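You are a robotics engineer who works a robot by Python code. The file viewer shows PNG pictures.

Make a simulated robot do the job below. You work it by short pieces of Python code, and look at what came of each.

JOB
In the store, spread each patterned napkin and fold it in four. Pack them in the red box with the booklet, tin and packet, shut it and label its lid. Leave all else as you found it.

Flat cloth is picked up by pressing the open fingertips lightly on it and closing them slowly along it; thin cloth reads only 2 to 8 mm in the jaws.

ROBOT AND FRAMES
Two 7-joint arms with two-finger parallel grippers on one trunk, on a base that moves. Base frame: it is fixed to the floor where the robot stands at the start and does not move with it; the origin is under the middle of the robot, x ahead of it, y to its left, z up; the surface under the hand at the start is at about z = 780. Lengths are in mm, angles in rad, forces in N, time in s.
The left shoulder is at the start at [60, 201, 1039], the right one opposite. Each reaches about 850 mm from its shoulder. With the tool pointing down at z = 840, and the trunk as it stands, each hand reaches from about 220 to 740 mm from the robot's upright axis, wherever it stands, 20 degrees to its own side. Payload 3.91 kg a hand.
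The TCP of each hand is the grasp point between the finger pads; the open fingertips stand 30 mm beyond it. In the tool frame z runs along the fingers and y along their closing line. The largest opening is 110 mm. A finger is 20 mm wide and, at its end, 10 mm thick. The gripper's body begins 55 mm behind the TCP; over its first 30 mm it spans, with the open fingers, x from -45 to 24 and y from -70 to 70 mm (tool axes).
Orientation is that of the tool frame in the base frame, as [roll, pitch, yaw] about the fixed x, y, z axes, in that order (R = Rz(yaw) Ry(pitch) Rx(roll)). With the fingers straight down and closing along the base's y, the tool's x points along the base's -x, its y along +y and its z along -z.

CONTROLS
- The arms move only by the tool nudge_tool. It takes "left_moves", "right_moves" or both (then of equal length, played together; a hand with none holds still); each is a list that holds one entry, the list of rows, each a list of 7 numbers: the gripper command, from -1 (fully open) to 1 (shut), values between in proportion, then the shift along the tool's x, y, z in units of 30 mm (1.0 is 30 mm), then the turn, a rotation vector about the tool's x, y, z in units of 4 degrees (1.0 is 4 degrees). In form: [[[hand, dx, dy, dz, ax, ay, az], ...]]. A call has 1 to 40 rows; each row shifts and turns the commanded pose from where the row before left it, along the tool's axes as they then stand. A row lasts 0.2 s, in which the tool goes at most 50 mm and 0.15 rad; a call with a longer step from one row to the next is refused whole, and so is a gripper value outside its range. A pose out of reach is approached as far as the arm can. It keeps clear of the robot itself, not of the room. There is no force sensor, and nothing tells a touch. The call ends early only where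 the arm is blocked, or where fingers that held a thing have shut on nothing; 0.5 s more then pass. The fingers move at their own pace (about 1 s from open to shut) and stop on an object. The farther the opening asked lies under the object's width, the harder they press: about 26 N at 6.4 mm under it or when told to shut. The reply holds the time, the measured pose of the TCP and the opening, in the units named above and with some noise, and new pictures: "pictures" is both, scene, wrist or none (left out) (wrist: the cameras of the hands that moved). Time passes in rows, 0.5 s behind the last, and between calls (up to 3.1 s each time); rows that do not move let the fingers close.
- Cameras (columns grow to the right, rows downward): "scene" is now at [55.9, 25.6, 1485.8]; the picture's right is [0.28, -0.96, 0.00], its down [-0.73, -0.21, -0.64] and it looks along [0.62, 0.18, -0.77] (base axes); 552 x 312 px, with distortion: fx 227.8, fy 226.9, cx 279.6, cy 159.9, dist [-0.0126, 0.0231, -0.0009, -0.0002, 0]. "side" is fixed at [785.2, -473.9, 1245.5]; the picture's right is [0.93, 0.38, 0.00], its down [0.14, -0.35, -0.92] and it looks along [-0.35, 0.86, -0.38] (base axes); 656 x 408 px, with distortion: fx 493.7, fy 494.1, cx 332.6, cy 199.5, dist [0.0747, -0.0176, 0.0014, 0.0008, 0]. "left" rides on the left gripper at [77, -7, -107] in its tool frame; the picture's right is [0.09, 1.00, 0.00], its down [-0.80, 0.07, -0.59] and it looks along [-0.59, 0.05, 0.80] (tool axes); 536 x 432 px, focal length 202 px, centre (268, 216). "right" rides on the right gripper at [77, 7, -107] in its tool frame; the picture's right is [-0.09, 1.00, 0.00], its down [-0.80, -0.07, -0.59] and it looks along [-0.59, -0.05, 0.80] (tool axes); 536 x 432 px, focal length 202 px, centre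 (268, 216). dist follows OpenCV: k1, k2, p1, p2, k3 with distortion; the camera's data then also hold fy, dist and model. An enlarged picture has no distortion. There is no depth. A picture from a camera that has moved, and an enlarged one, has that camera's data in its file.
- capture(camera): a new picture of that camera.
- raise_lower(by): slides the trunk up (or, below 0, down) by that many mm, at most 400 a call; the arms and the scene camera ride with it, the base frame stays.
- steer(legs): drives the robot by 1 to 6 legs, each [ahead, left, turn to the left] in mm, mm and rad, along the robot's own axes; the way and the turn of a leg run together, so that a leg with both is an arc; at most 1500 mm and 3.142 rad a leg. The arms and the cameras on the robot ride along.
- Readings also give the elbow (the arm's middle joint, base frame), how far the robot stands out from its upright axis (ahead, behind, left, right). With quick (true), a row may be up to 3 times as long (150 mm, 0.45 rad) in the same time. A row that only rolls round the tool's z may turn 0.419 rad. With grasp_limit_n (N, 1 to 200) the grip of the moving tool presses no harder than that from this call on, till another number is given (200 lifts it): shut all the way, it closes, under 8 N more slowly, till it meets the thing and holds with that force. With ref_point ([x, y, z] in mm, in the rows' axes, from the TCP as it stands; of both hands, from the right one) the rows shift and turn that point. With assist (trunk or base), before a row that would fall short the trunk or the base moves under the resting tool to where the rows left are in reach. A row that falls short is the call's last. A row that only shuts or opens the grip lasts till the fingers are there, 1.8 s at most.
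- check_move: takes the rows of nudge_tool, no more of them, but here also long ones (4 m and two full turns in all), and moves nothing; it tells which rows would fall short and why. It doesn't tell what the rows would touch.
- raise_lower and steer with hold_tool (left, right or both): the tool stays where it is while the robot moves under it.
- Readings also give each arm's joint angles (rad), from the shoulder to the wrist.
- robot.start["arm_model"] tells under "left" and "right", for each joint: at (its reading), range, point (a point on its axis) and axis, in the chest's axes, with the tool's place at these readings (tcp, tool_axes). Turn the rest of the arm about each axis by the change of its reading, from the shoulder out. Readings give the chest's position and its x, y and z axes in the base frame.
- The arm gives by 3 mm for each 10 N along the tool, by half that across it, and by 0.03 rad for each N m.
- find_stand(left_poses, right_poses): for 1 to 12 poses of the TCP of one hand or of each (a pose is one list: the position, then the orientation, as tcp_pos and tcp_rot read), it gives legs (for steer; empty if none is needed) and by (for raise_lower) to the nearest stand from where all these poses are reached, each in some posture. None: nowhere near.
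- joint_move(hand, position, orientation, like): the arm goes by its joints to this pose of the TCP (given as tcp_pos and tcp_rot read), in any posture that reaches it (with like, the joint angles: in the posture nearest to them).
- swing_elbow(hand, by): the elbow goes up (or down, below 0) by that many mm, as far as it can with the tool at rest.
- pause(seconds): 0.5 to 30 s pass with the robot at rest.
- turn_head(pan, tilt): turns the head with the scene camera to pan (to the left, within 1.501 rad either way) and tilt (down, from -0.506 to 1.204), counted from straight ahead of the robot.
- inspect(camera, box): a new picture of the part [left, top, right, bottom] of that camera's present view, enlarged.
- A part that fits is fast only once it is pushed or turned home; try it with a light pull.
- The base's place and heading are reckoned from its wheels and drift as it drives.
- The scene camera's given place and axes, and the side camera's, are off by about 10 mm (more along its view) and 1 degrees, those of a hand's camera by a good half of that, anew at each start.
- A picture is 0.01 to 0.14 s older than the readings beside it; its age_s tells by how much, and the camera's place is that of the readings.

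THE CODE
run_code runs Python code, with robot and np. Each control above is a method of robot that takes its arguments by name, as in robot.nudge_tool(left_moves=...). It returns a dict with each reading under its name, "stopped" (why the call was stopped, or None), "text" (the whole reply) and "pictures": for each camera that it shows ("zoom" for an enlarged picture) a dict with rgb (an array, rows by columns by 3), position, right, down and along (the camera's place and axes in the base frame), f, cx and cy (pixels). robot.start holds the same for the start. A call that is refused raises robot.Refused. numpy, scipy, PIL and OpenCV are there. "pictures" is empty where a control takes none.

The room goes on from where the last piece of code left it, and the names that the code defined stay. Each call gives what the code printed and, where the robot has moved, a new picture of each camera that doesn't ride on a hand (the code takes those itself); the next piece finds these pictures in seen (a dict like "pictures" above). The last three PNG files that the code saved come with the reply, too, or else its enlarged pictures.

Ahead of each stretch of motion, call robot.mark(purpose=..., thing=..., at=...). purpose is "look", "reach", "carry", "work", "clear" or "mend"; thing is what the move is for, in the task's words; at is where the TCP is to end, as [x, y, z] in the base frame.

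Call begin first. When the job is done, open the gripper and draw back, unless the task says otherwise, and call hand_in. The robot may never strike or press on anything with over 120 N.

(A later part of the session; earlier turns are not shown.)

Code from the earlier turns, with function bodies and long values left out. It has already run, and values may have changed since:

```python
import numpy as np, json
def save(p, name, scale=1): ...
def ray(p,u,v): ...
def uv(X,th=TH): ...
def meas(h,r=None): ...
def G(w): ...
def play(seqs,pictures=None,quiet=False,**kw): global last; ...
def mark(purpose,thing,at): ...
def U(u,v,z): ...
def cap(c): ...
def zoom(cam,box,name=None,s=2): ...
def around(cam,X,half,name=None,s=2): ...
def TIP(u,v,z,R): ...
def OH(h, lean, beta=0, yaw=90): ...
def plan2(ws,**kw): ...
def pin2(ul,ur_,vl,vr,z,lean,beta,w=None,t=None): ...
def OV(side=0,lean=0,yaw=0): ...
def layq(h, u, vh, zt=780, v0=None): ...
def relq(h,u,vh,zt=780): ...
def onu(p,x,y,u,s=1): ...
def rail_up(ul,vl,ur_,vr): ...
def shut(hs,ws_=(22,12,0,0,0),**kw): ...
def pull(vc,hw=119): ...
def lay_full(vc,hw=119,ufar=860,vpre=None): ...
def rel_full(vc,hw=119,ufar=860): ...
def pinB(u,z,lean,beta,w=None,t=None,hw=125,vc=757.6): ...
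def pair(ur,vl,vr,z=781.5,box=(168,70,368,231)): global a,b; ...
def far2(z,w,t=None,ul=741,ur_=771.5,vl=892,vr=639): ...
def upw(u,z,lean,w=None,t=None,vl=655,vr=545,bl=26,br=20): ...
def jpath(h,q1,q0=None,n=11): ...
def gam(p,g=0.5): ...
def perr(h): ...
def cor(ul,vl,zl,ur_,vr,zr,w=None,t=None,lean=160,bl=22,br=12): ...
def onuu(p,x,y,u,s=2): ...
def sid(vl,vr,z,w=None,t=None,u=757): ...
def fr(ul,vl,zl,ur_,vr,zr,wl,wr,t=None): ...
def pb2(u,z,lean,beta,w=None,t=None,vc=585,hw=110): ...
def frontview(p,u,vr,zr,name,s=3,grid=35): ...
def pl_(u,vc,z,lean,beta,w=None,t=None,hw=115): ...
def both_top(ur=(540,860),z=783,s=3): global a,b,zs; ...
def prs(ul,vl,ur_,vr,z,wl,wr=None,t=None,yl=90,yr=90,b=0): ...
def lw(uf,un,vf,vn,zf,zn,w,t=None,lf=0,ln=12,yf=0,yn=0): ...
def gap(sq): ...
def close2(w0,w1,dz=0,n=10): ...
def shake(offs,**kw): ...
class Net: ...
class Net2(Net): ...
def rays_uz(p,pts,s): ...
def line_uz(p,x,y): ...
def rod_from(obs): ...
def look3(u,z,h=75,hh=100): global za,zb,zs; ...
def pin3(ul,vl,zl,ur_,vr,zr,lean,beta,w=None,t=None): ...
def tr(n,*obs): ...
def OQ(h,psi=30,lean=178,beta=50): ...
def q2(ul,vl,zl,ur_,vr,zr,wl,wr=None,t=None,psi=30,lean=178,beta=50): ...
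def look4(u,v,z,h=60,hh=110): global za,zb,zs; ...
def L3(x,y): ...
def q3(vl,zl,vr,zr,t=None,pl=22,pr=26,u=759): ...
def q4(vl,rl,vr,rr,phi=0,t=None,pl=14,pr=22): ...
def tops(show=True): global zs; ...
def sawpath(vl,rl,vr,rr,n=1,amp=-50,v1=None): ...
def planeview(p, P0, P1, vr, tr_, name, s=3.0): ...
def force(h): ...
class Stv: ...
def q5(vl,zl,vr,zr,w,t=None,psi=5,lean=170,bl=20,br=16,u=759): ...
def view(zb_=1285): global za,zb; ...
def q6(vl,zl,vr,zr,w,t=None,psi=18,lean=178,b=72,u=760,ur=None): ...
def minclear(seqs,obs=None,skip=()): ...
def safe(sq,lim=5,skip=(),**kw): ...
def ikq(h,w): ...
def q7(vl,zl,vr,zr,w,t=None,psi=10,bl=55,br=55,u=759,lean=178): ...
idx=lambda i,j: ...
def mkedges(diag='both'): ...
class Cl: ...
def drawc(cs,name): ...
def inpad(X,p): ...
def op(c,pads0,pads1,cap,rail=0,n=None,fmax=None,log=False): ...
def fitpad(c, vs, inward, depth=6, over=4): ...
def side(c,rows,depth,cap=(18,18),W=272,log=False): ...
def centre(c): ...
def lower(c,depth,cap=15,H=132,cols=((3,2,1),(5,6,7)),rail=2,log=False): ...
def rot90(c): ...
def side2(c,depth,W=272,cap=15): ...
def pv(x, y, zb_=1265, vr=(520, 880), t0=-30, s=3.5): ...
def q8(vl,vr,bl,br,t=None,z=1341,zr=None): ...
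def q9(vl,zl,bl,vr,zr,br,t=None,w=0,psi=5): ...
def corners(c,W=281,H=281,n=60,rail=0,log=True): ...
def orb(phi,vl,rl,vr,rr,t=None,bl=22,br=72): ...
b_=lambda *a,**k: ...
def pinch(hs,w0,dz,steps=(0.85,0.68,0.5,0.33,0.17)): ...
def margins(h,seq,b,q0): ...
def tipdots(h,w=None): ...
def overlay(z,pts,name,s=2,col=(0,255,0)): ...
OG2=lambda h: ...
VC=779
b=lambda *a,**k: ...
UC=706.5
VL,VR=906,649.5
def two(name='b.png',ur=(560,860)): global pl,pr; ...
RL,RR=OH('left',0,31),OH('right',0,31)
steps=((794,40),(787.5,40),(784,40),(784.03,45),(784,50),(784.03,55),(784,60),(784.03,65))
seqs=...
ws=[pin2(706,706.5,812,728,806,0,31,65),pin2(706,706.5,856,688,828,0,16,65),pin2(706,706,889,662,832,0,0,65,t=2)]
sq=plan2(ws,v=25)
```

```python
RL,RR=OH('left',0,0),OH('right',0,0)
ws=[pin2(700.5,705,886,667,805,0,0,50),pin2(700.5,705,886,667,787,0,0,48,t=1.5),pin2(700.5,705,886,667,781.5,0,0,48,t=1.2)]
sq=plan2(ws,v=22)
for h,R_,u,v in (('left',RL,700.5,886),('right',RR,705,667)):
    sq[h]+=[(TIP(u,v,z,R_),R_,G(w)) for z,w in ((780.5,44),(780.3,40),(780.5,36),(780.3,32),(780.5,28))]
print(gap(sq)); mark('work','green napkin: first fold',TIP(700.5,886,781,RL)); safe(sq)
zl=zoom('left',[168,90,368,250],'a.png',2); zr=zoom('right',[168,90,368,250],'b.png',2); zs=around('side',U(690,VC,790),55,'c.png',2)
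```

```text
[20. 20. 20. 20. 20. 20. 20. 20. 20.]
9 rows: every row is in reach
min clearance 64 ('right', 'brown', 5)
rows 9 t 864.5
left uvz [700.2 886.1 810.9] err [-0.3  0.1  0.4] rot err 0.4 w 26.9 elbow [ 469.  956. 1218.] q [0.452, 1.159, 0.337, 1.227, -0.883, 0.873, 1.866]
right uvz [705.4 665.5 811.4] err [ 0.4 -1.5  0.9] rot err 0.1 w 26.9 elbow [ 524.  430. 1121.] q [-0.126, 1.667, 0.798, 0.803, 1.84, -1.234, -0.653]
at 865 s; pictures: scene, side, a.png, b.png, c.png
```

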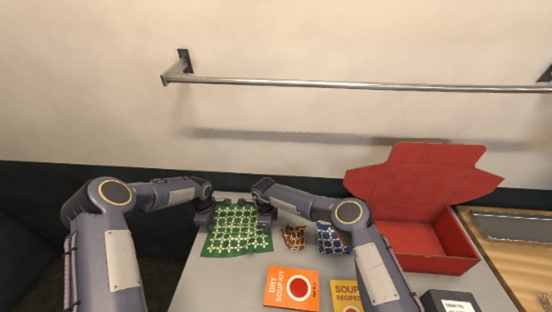

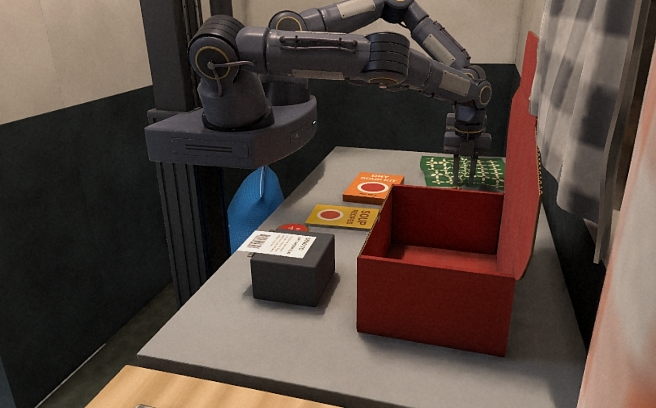

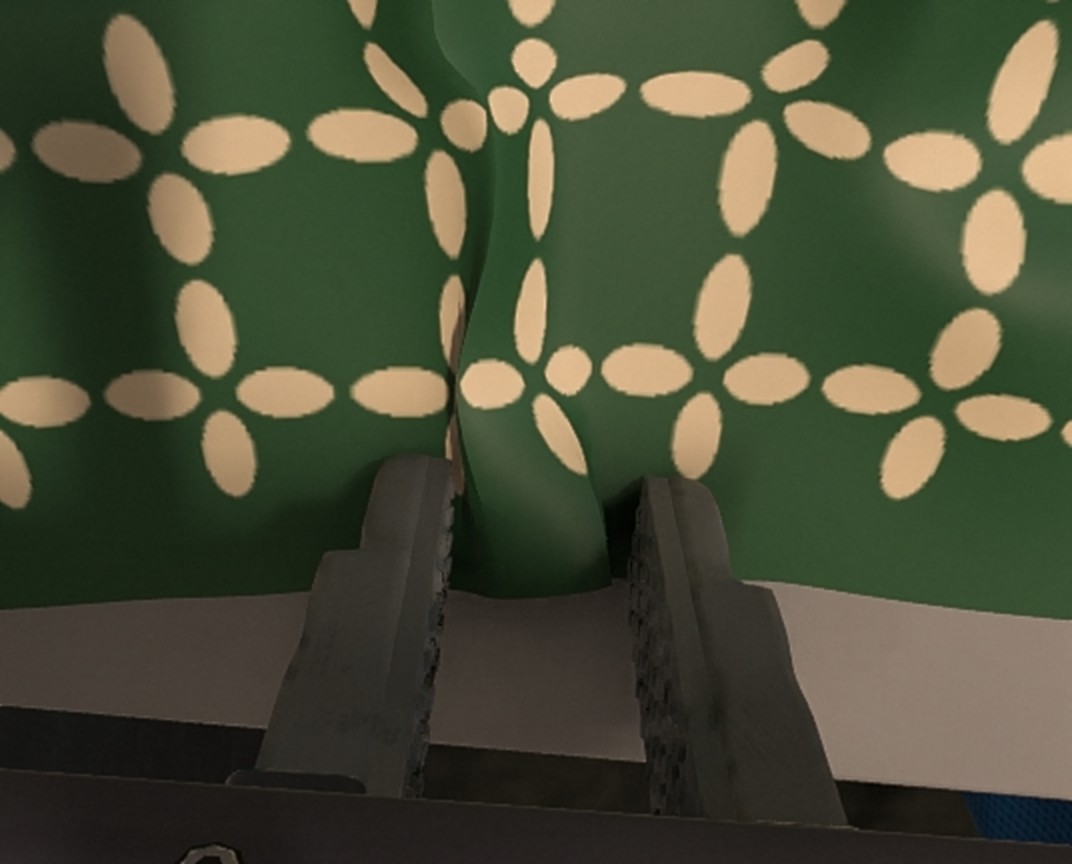

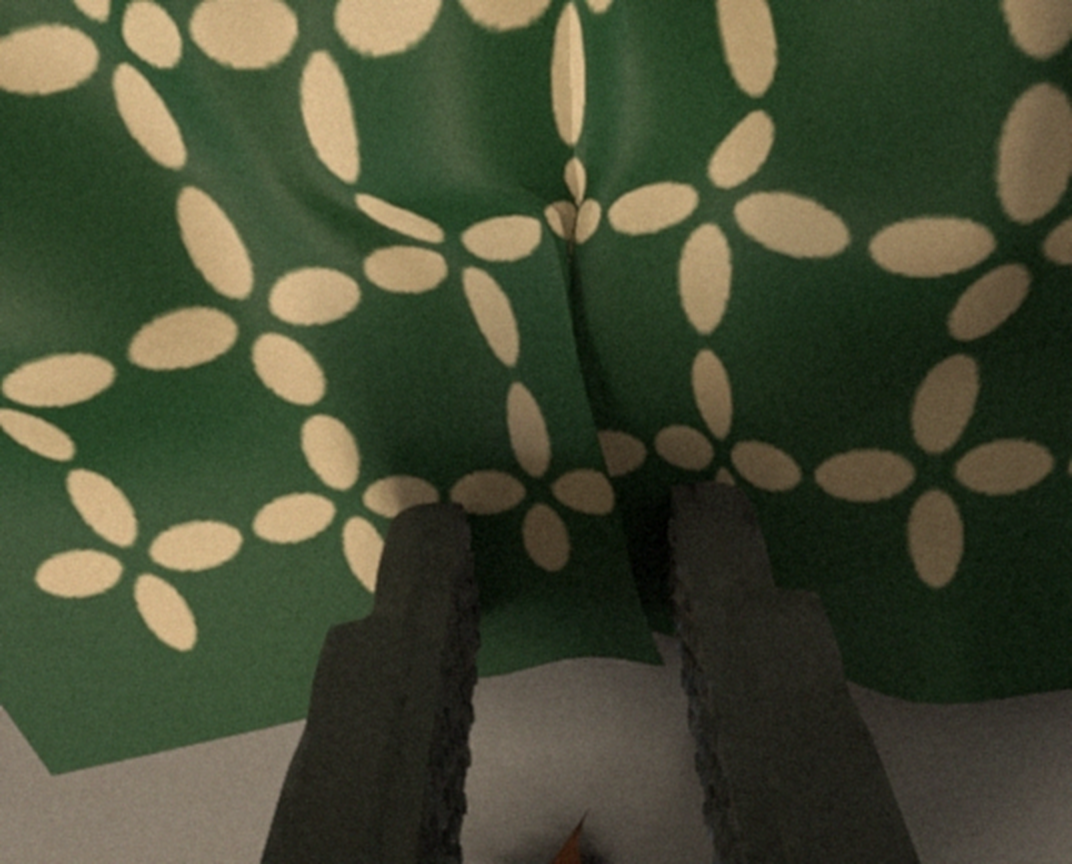

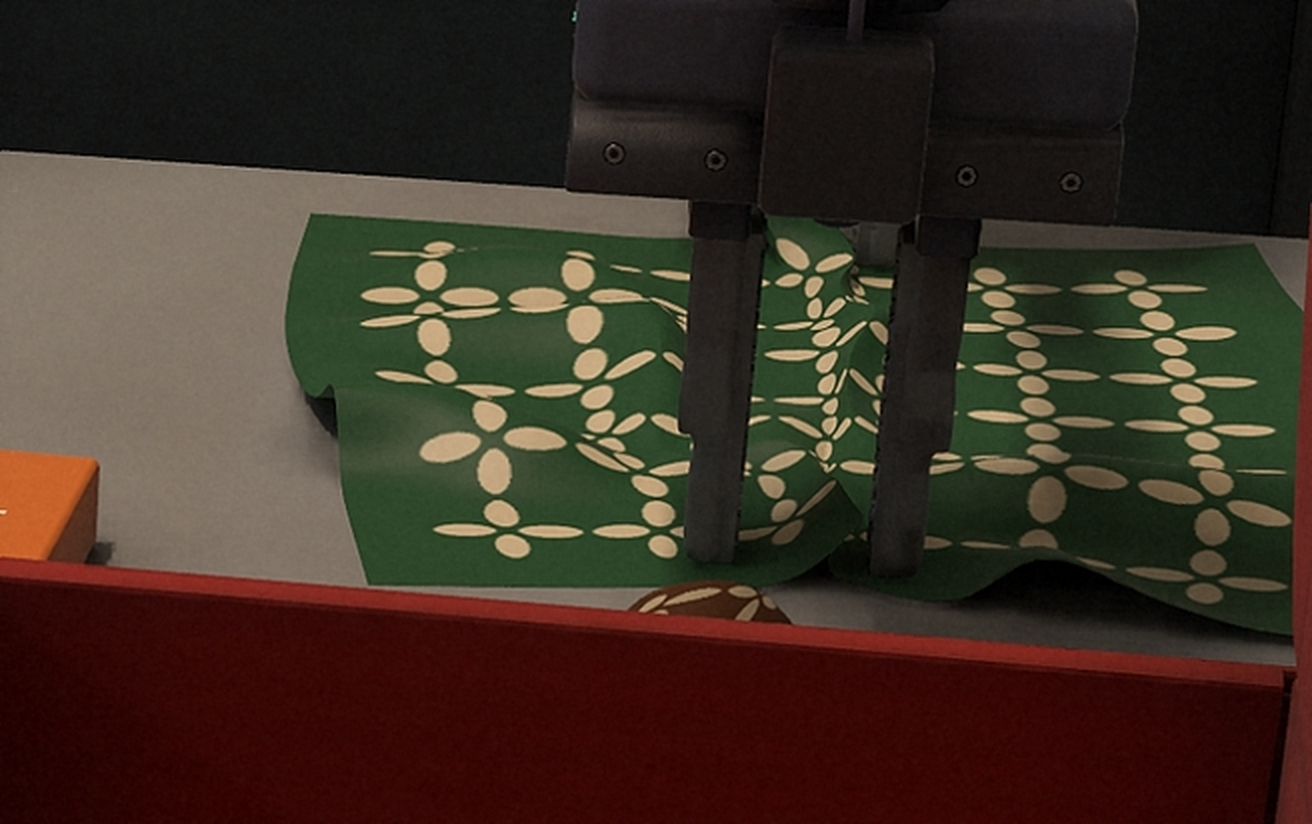

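```python
sq={}
for h,R_,u,v in (('left',RL,700.5,886),('right',RR,705,667)):
    sq[h]=[(TIP(u,v,z,R_),R_,G(w)) for z,w in ((780.3,23),(780.5,18),(780.7,13),(781,0),(781.6,0),(782.5,0))]
play(sq)
zl=zoom('left',[168,90,368,250],'a.png',2); zr=zoom('right',[168,90,368,250],'b.png',2); za=around('scene',U(706,VC,790),60,'c.png',2)
```

```text
rows 6 t 871.6
left uvz [700.8 885.6 812.2] err [ 0.3 -0.4 -0.3] rot err 0.2 w 1.7 elbow [ 469.  955. 1220.] q [0.447, 1.155, 0.333, 1.23, -0.883, 0.873, 1.871]
right uvz [706.  665.5 812.6] err [ 1.  -1.5  0.1] rot err 0.2 w 2.0 elbow [ 523.  432. 1122.] q [-0.127, 1.667, 0.799, 0.799, 1.841, -1.239, -0.656]
at 872 s; pictures: scene, side, a.png, b.png, c.png
```

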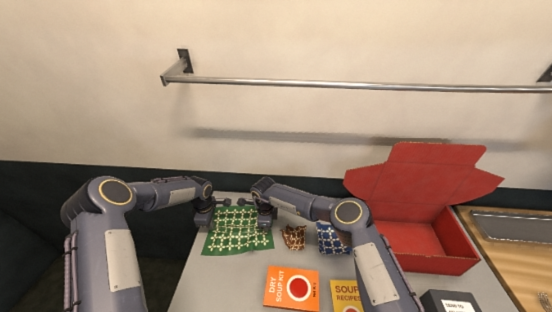

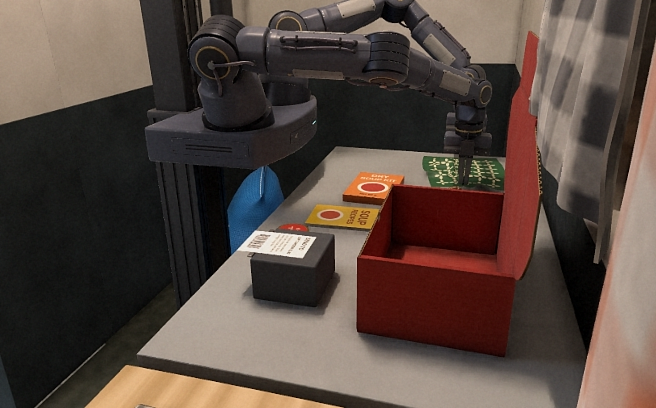

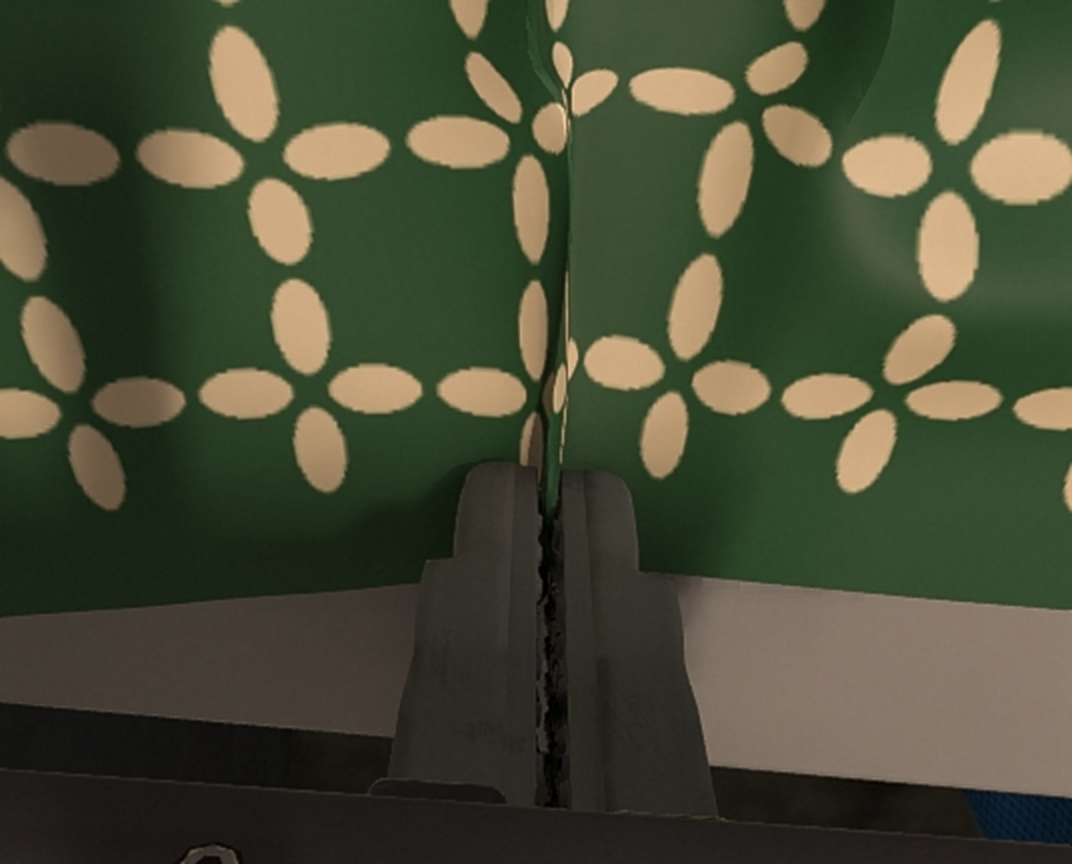

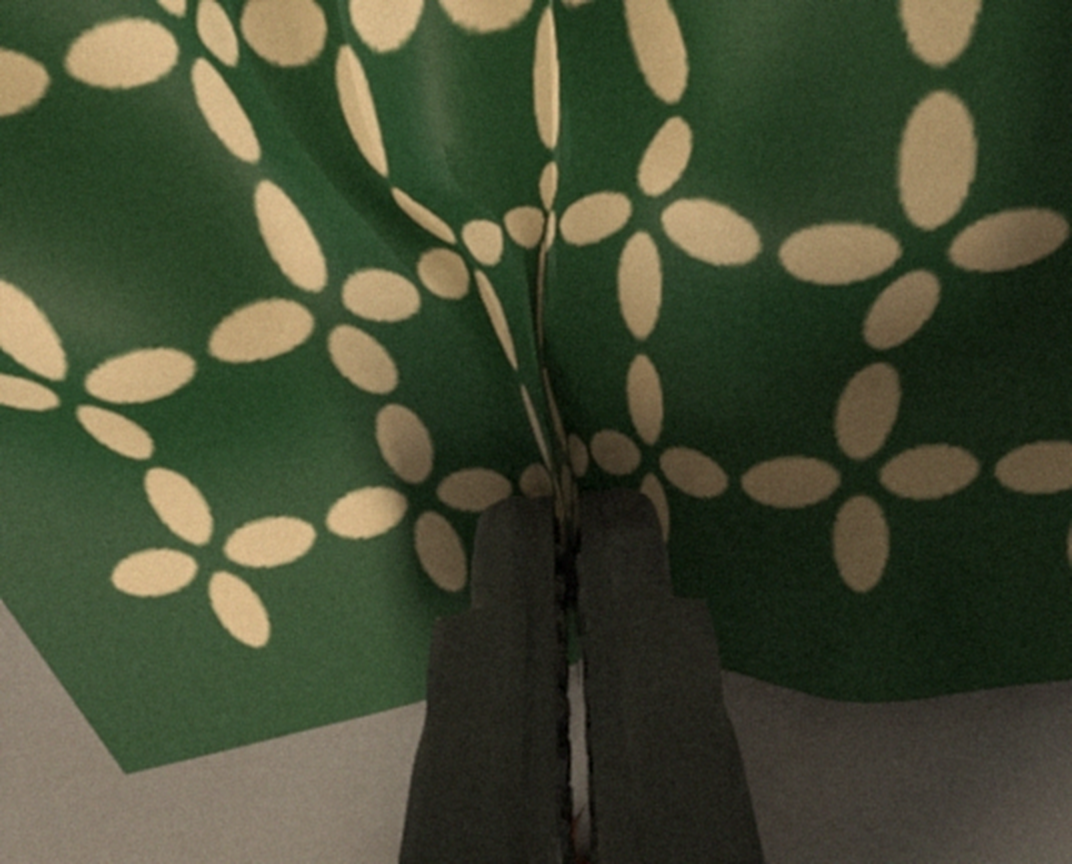

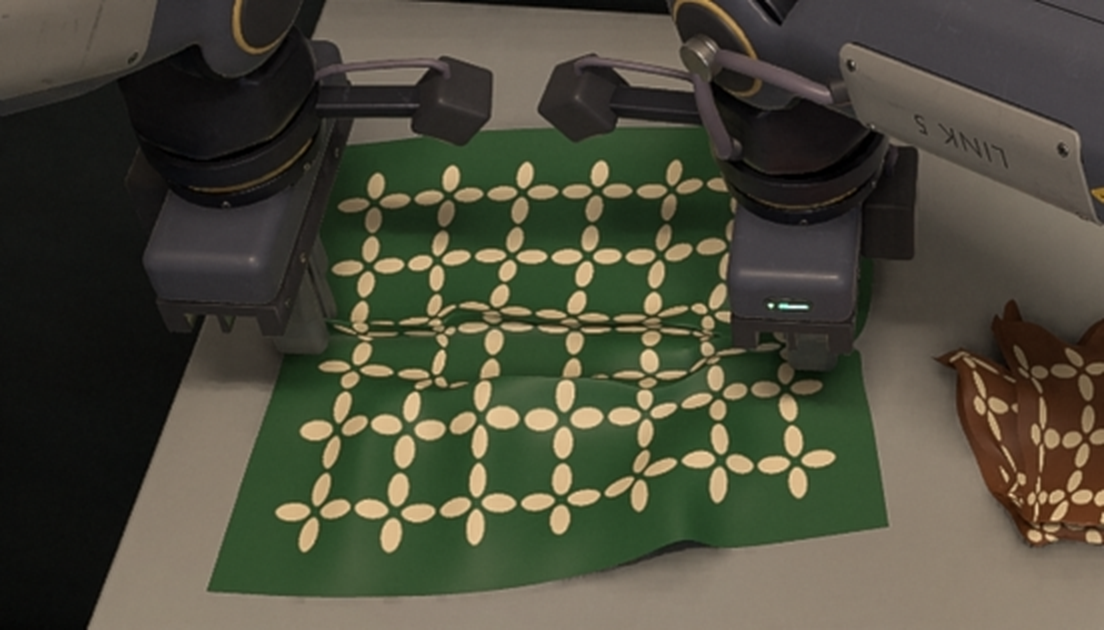

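```python
vl,vr=886.5,669.5
ws=[pin2(708,711,vl,vr-1,830,1,0,0),pin2(728,729,vl,vr,888,6,0),pin2(742,742,vl,vr,906,10,0,t=2)]
sq=plan2(ws,v=20)
print(gap(sq)); mark('work','green napkin: first fold',TIP(742,vl,906,OH('left',10,0))); safe(sq)
za=around('scene',U(740,VC,850),60,'a.png',2); zs=around('side',U(740,VC,850),60,'b.png',2); pl=cap('left'); save(pl,'c.png',2)
```

```text
[19. 19. 18. 18. 17. 17. 17. 17.]
8 rows: every row is in reach
min clearance 77 ('right', 'brown', 0)
rows 8 t 873.9
left uvz [737.1 886.4 935.8] err [ 0.3 -0.1  0.3] rot err 0.2 w 1.7 elbow [ 435.  959. 1290.] q [0.431, 0.922, 0.433, 1.299, -0.869, 0.899, 1.878]
right uvz [737.7 668.8 935.9] err [ 0.9 -0.7  0.4] rot err 0.2 w 2.0 elbow [ 521.  419. 1197.] q [-0.171, 1.442, 0.829, 0.906, 1.813, -1.285, -0.59]
at 875 s; pictures: scene, side, a.png, b.png, c.png
```

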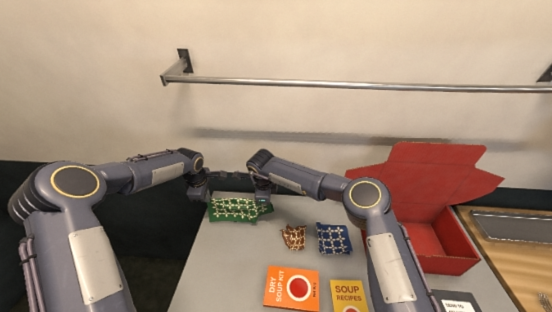

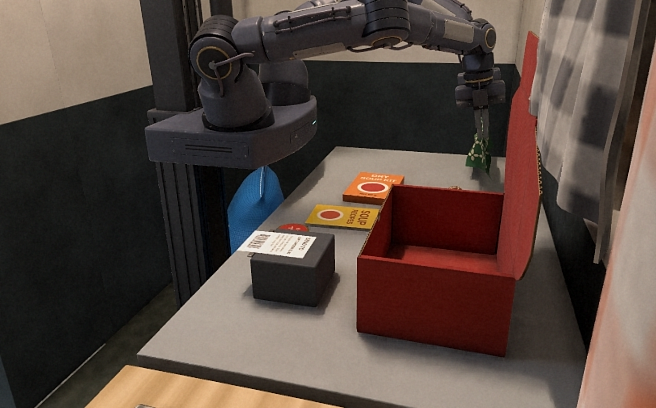

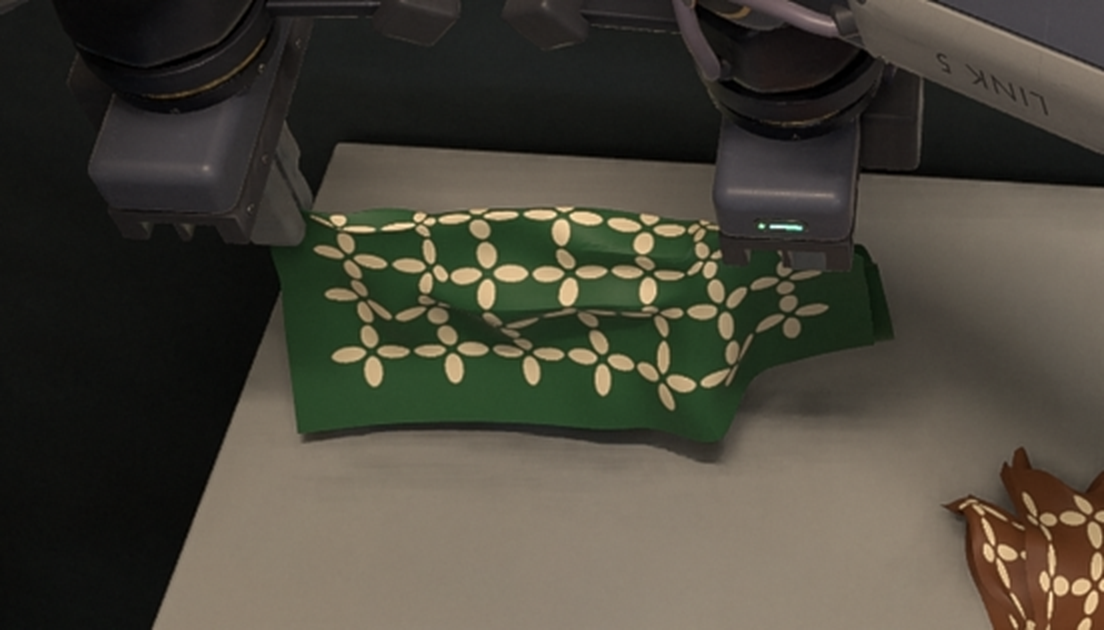

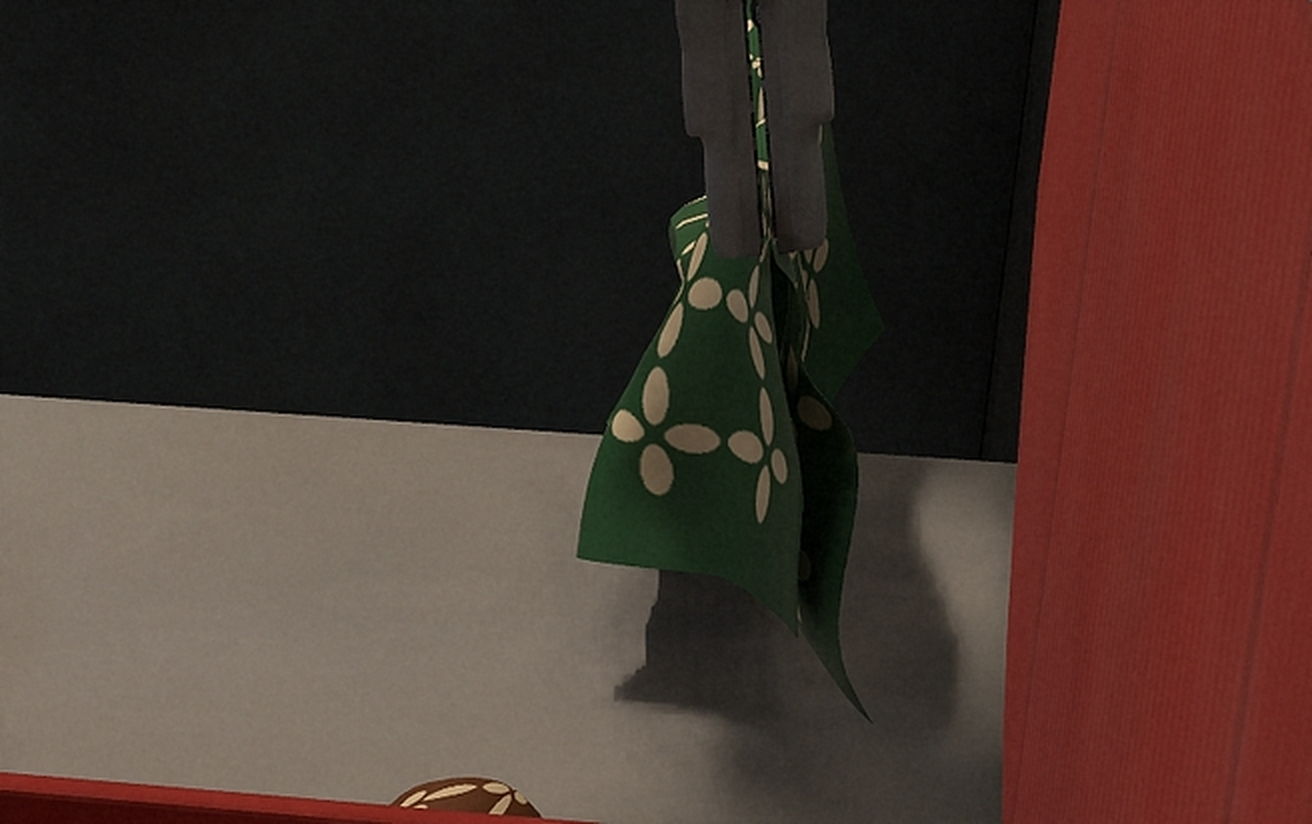

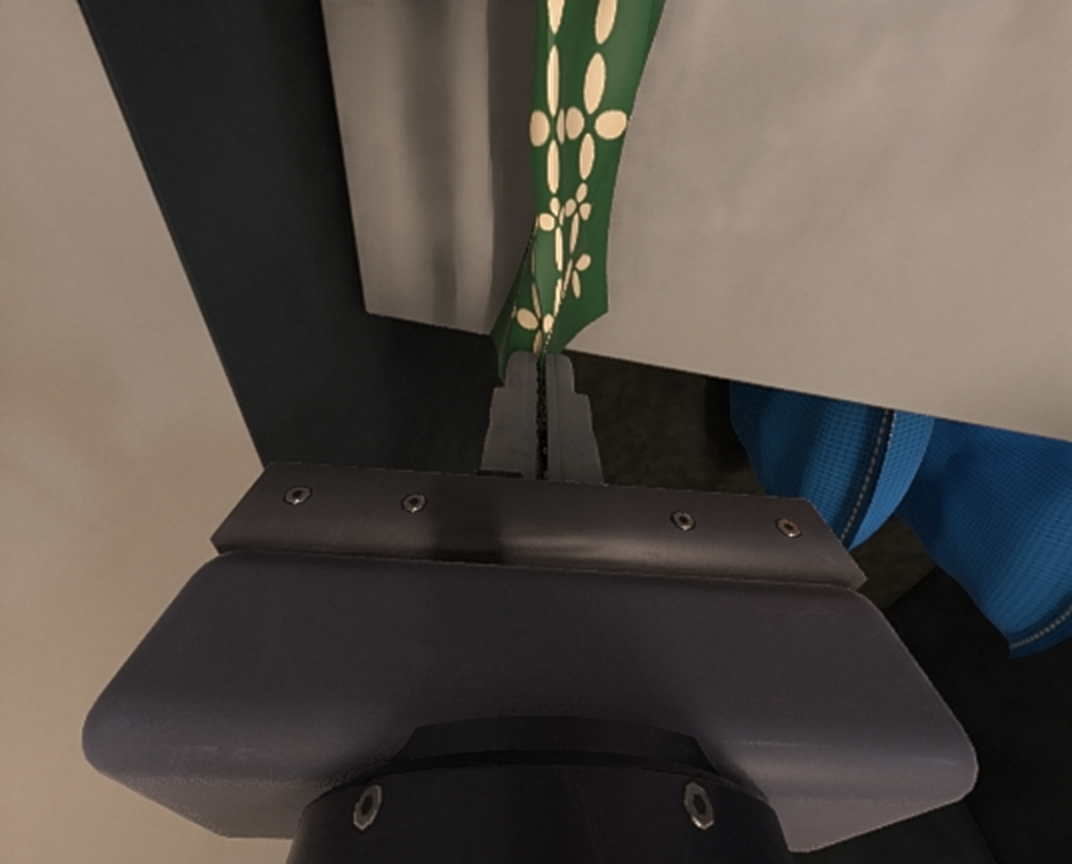

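```python
pr=cap('right')
zl=zoom('left',[200,80,340,210],'a.png',2); zr=zoom('right',[200,60,360,240],'b.png',2)
zs2=around('side',U(745,VC,850),40,'c.png',2)
```

```text
at 875 s; pictures: a.png, b.png, c.png
```

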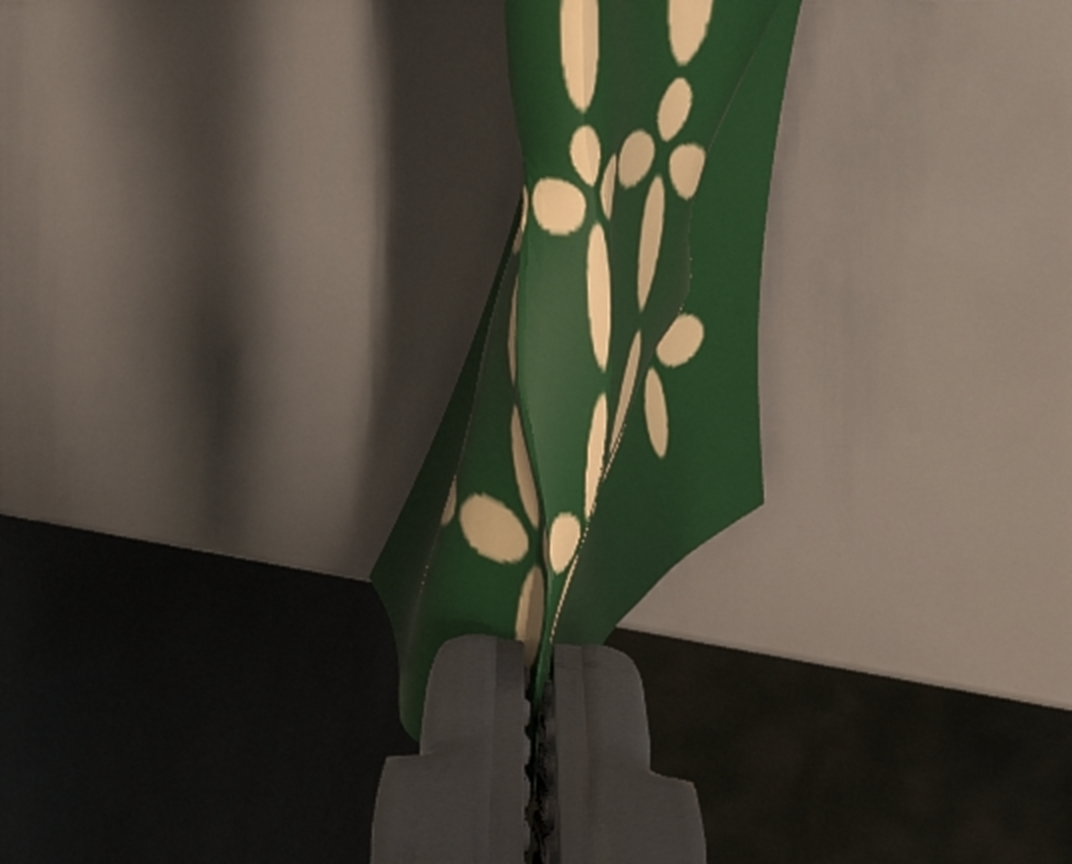

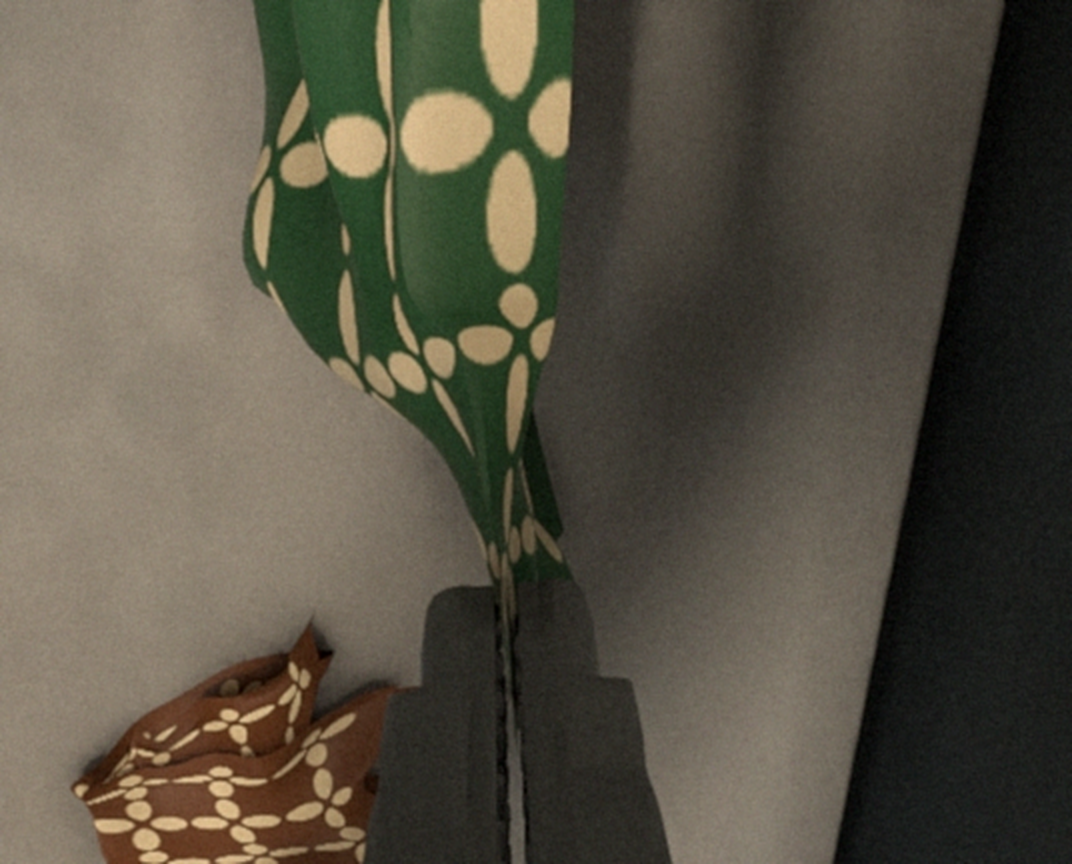

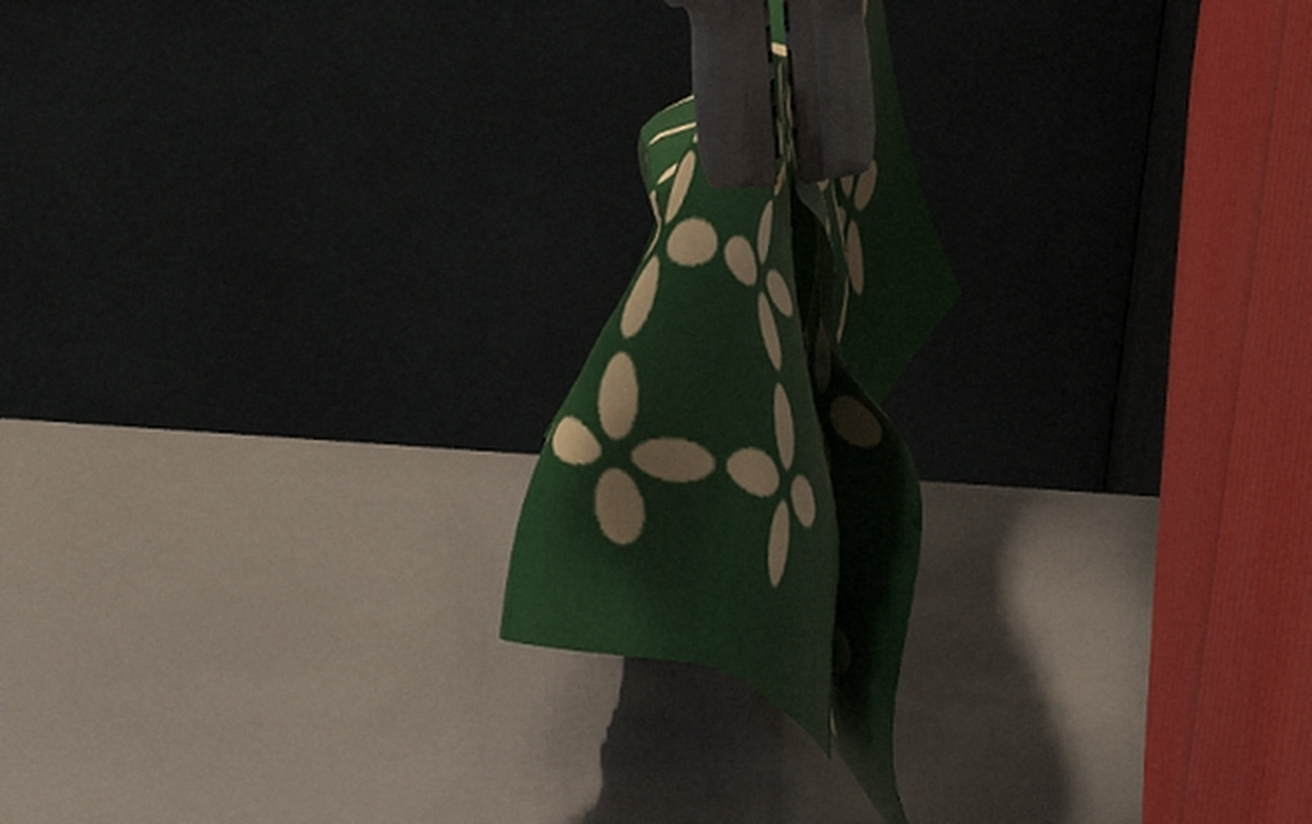

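```python
def shifted(p,X,px):
    o,d=ray(p,(px[0]+.5)/2-.5,(px[1]+.5)/2-.5); d=d/np.linalg.norm(d); w=X-o; off=w-d*(w@d); q=dict(p); q['position']=np.array(p['position'])+off; return q,off
p,R=meas('right'); X=p+R.apply([-10,0,30])
zs2s,off=shifted(zs2,X,(787,183)); print(uv(off))
zss=dict(zs); zss['position']=np.array(zs['position'])+off
tr('near-left',(zl,764,503),(za,299,433)); tr('far-left',(zl,371,578),(zs2s,960,292))
tr('near-right',(za,873,344),(zs2s,830,755)); tr('far-right',(za,894,339),(zss,873,722)); tr('near hem low',(za,720,442),(zs2s,501,636))
```

```text
[-14.4  -4.1 -16.9]
near-left [715.5 894.8 796.1] [0.1, 0.1]
far-left [782.  909.7 823.3] [1.8, 1.8]
near-right [757.2 648.  822.4] [1.1, 1.1]
far-right [774.  640.3 805.6] [2.6, 2.6]
near hem low [708.5 709.  816.9] [1.0, 1.0]
at 875 s; pictures: none, as the robot has not moved
```

```python
ws=[pin2(u,u,vl,vr,z,l,0,0,t) for u,z,l,t in ((782,903,20,None),(762,883,22,None),(712,858,23,None),(660,826,23,None),(621,801,22,None),(613,792,21,1.5))]
sq=plan2(ws,v=20)
print(gap(sq)); mark('work','green napkin: first fold',TIP(613,vl,792,OH('left',21,0))); safe(sq)
za=around('scene',U(670,VC,790),60,'a.png',2); zs=around('side',U(660,VC,790),55,'c.png',2); two(ur=(540,800))
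```

```text
[17. 17. 17. 17. 17. 17. 17. 17. 17. 17. 17. 17. 17. 17.]
14 rows: every row is in reach
min clearance 44 ('right', 'packet', 13)
rows 14 t 877.8
left uvz [602.2 885.9 820.1] err [-0.1 -0.6  0.1] rot err 0.3 w 1.7 elbow [ 405. 1005. 1275.] q [0.642, 0.916, 0.311, 1.925, -2.059, 0.393, 2.998]
right uvz [602.7 668.5 819.2] err [ 0.5 -1.  -0.8] rot err 0.2 w 2.0 elbow [ 522.  414. 1192.] q [-0.15, 1.45, 0.595, 1.569, 1.332, -0.998, 0.229]
at 878 s; pictures: scene, side, a.png, c.png, b.png
```

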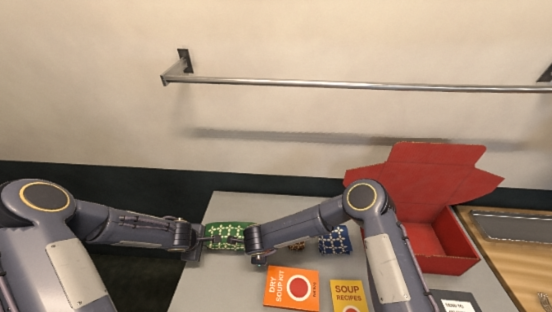

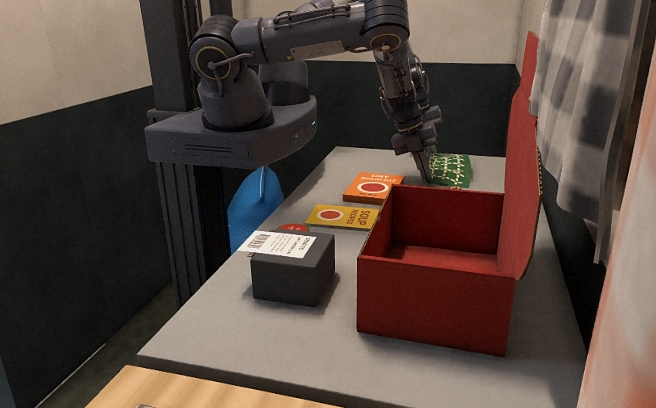

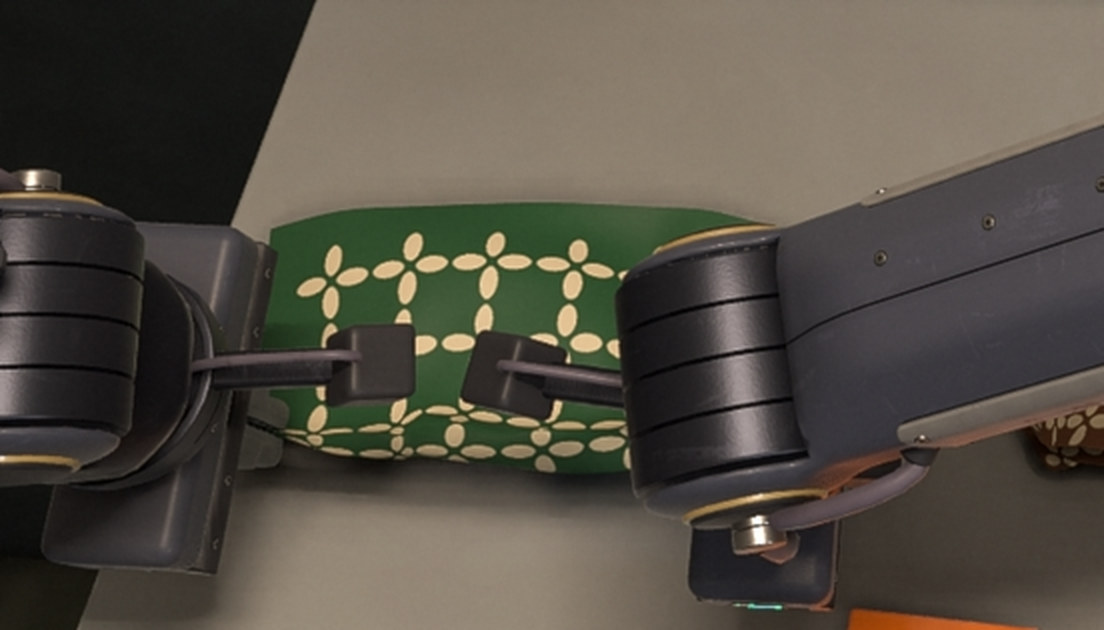

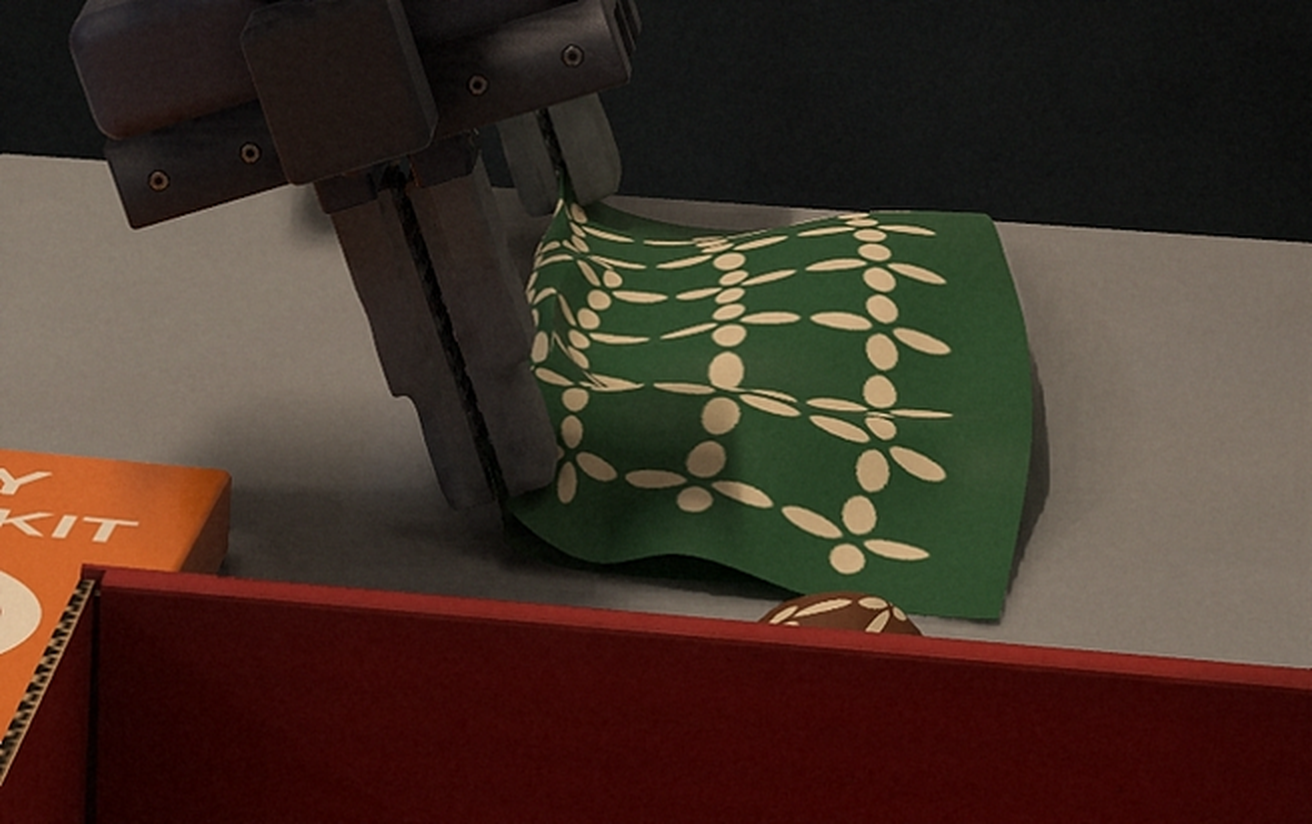

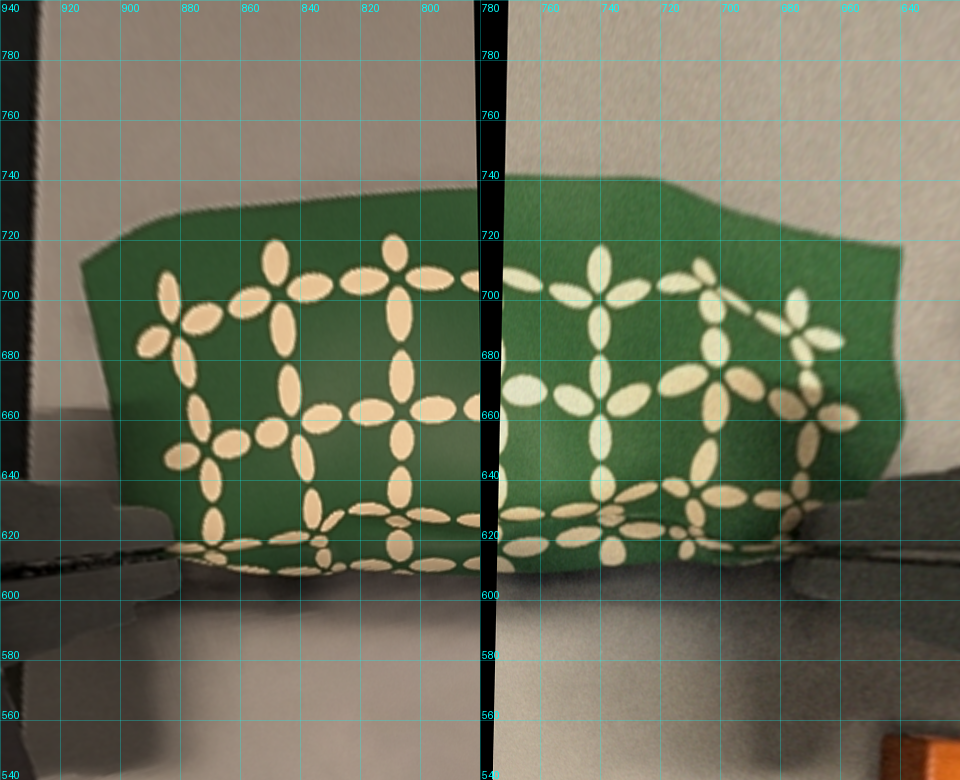

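```python
save(pl,'a.png',2); save(pr,'b.png',2)
```

```text
at 878 s; pictures: a.png, b.png
```

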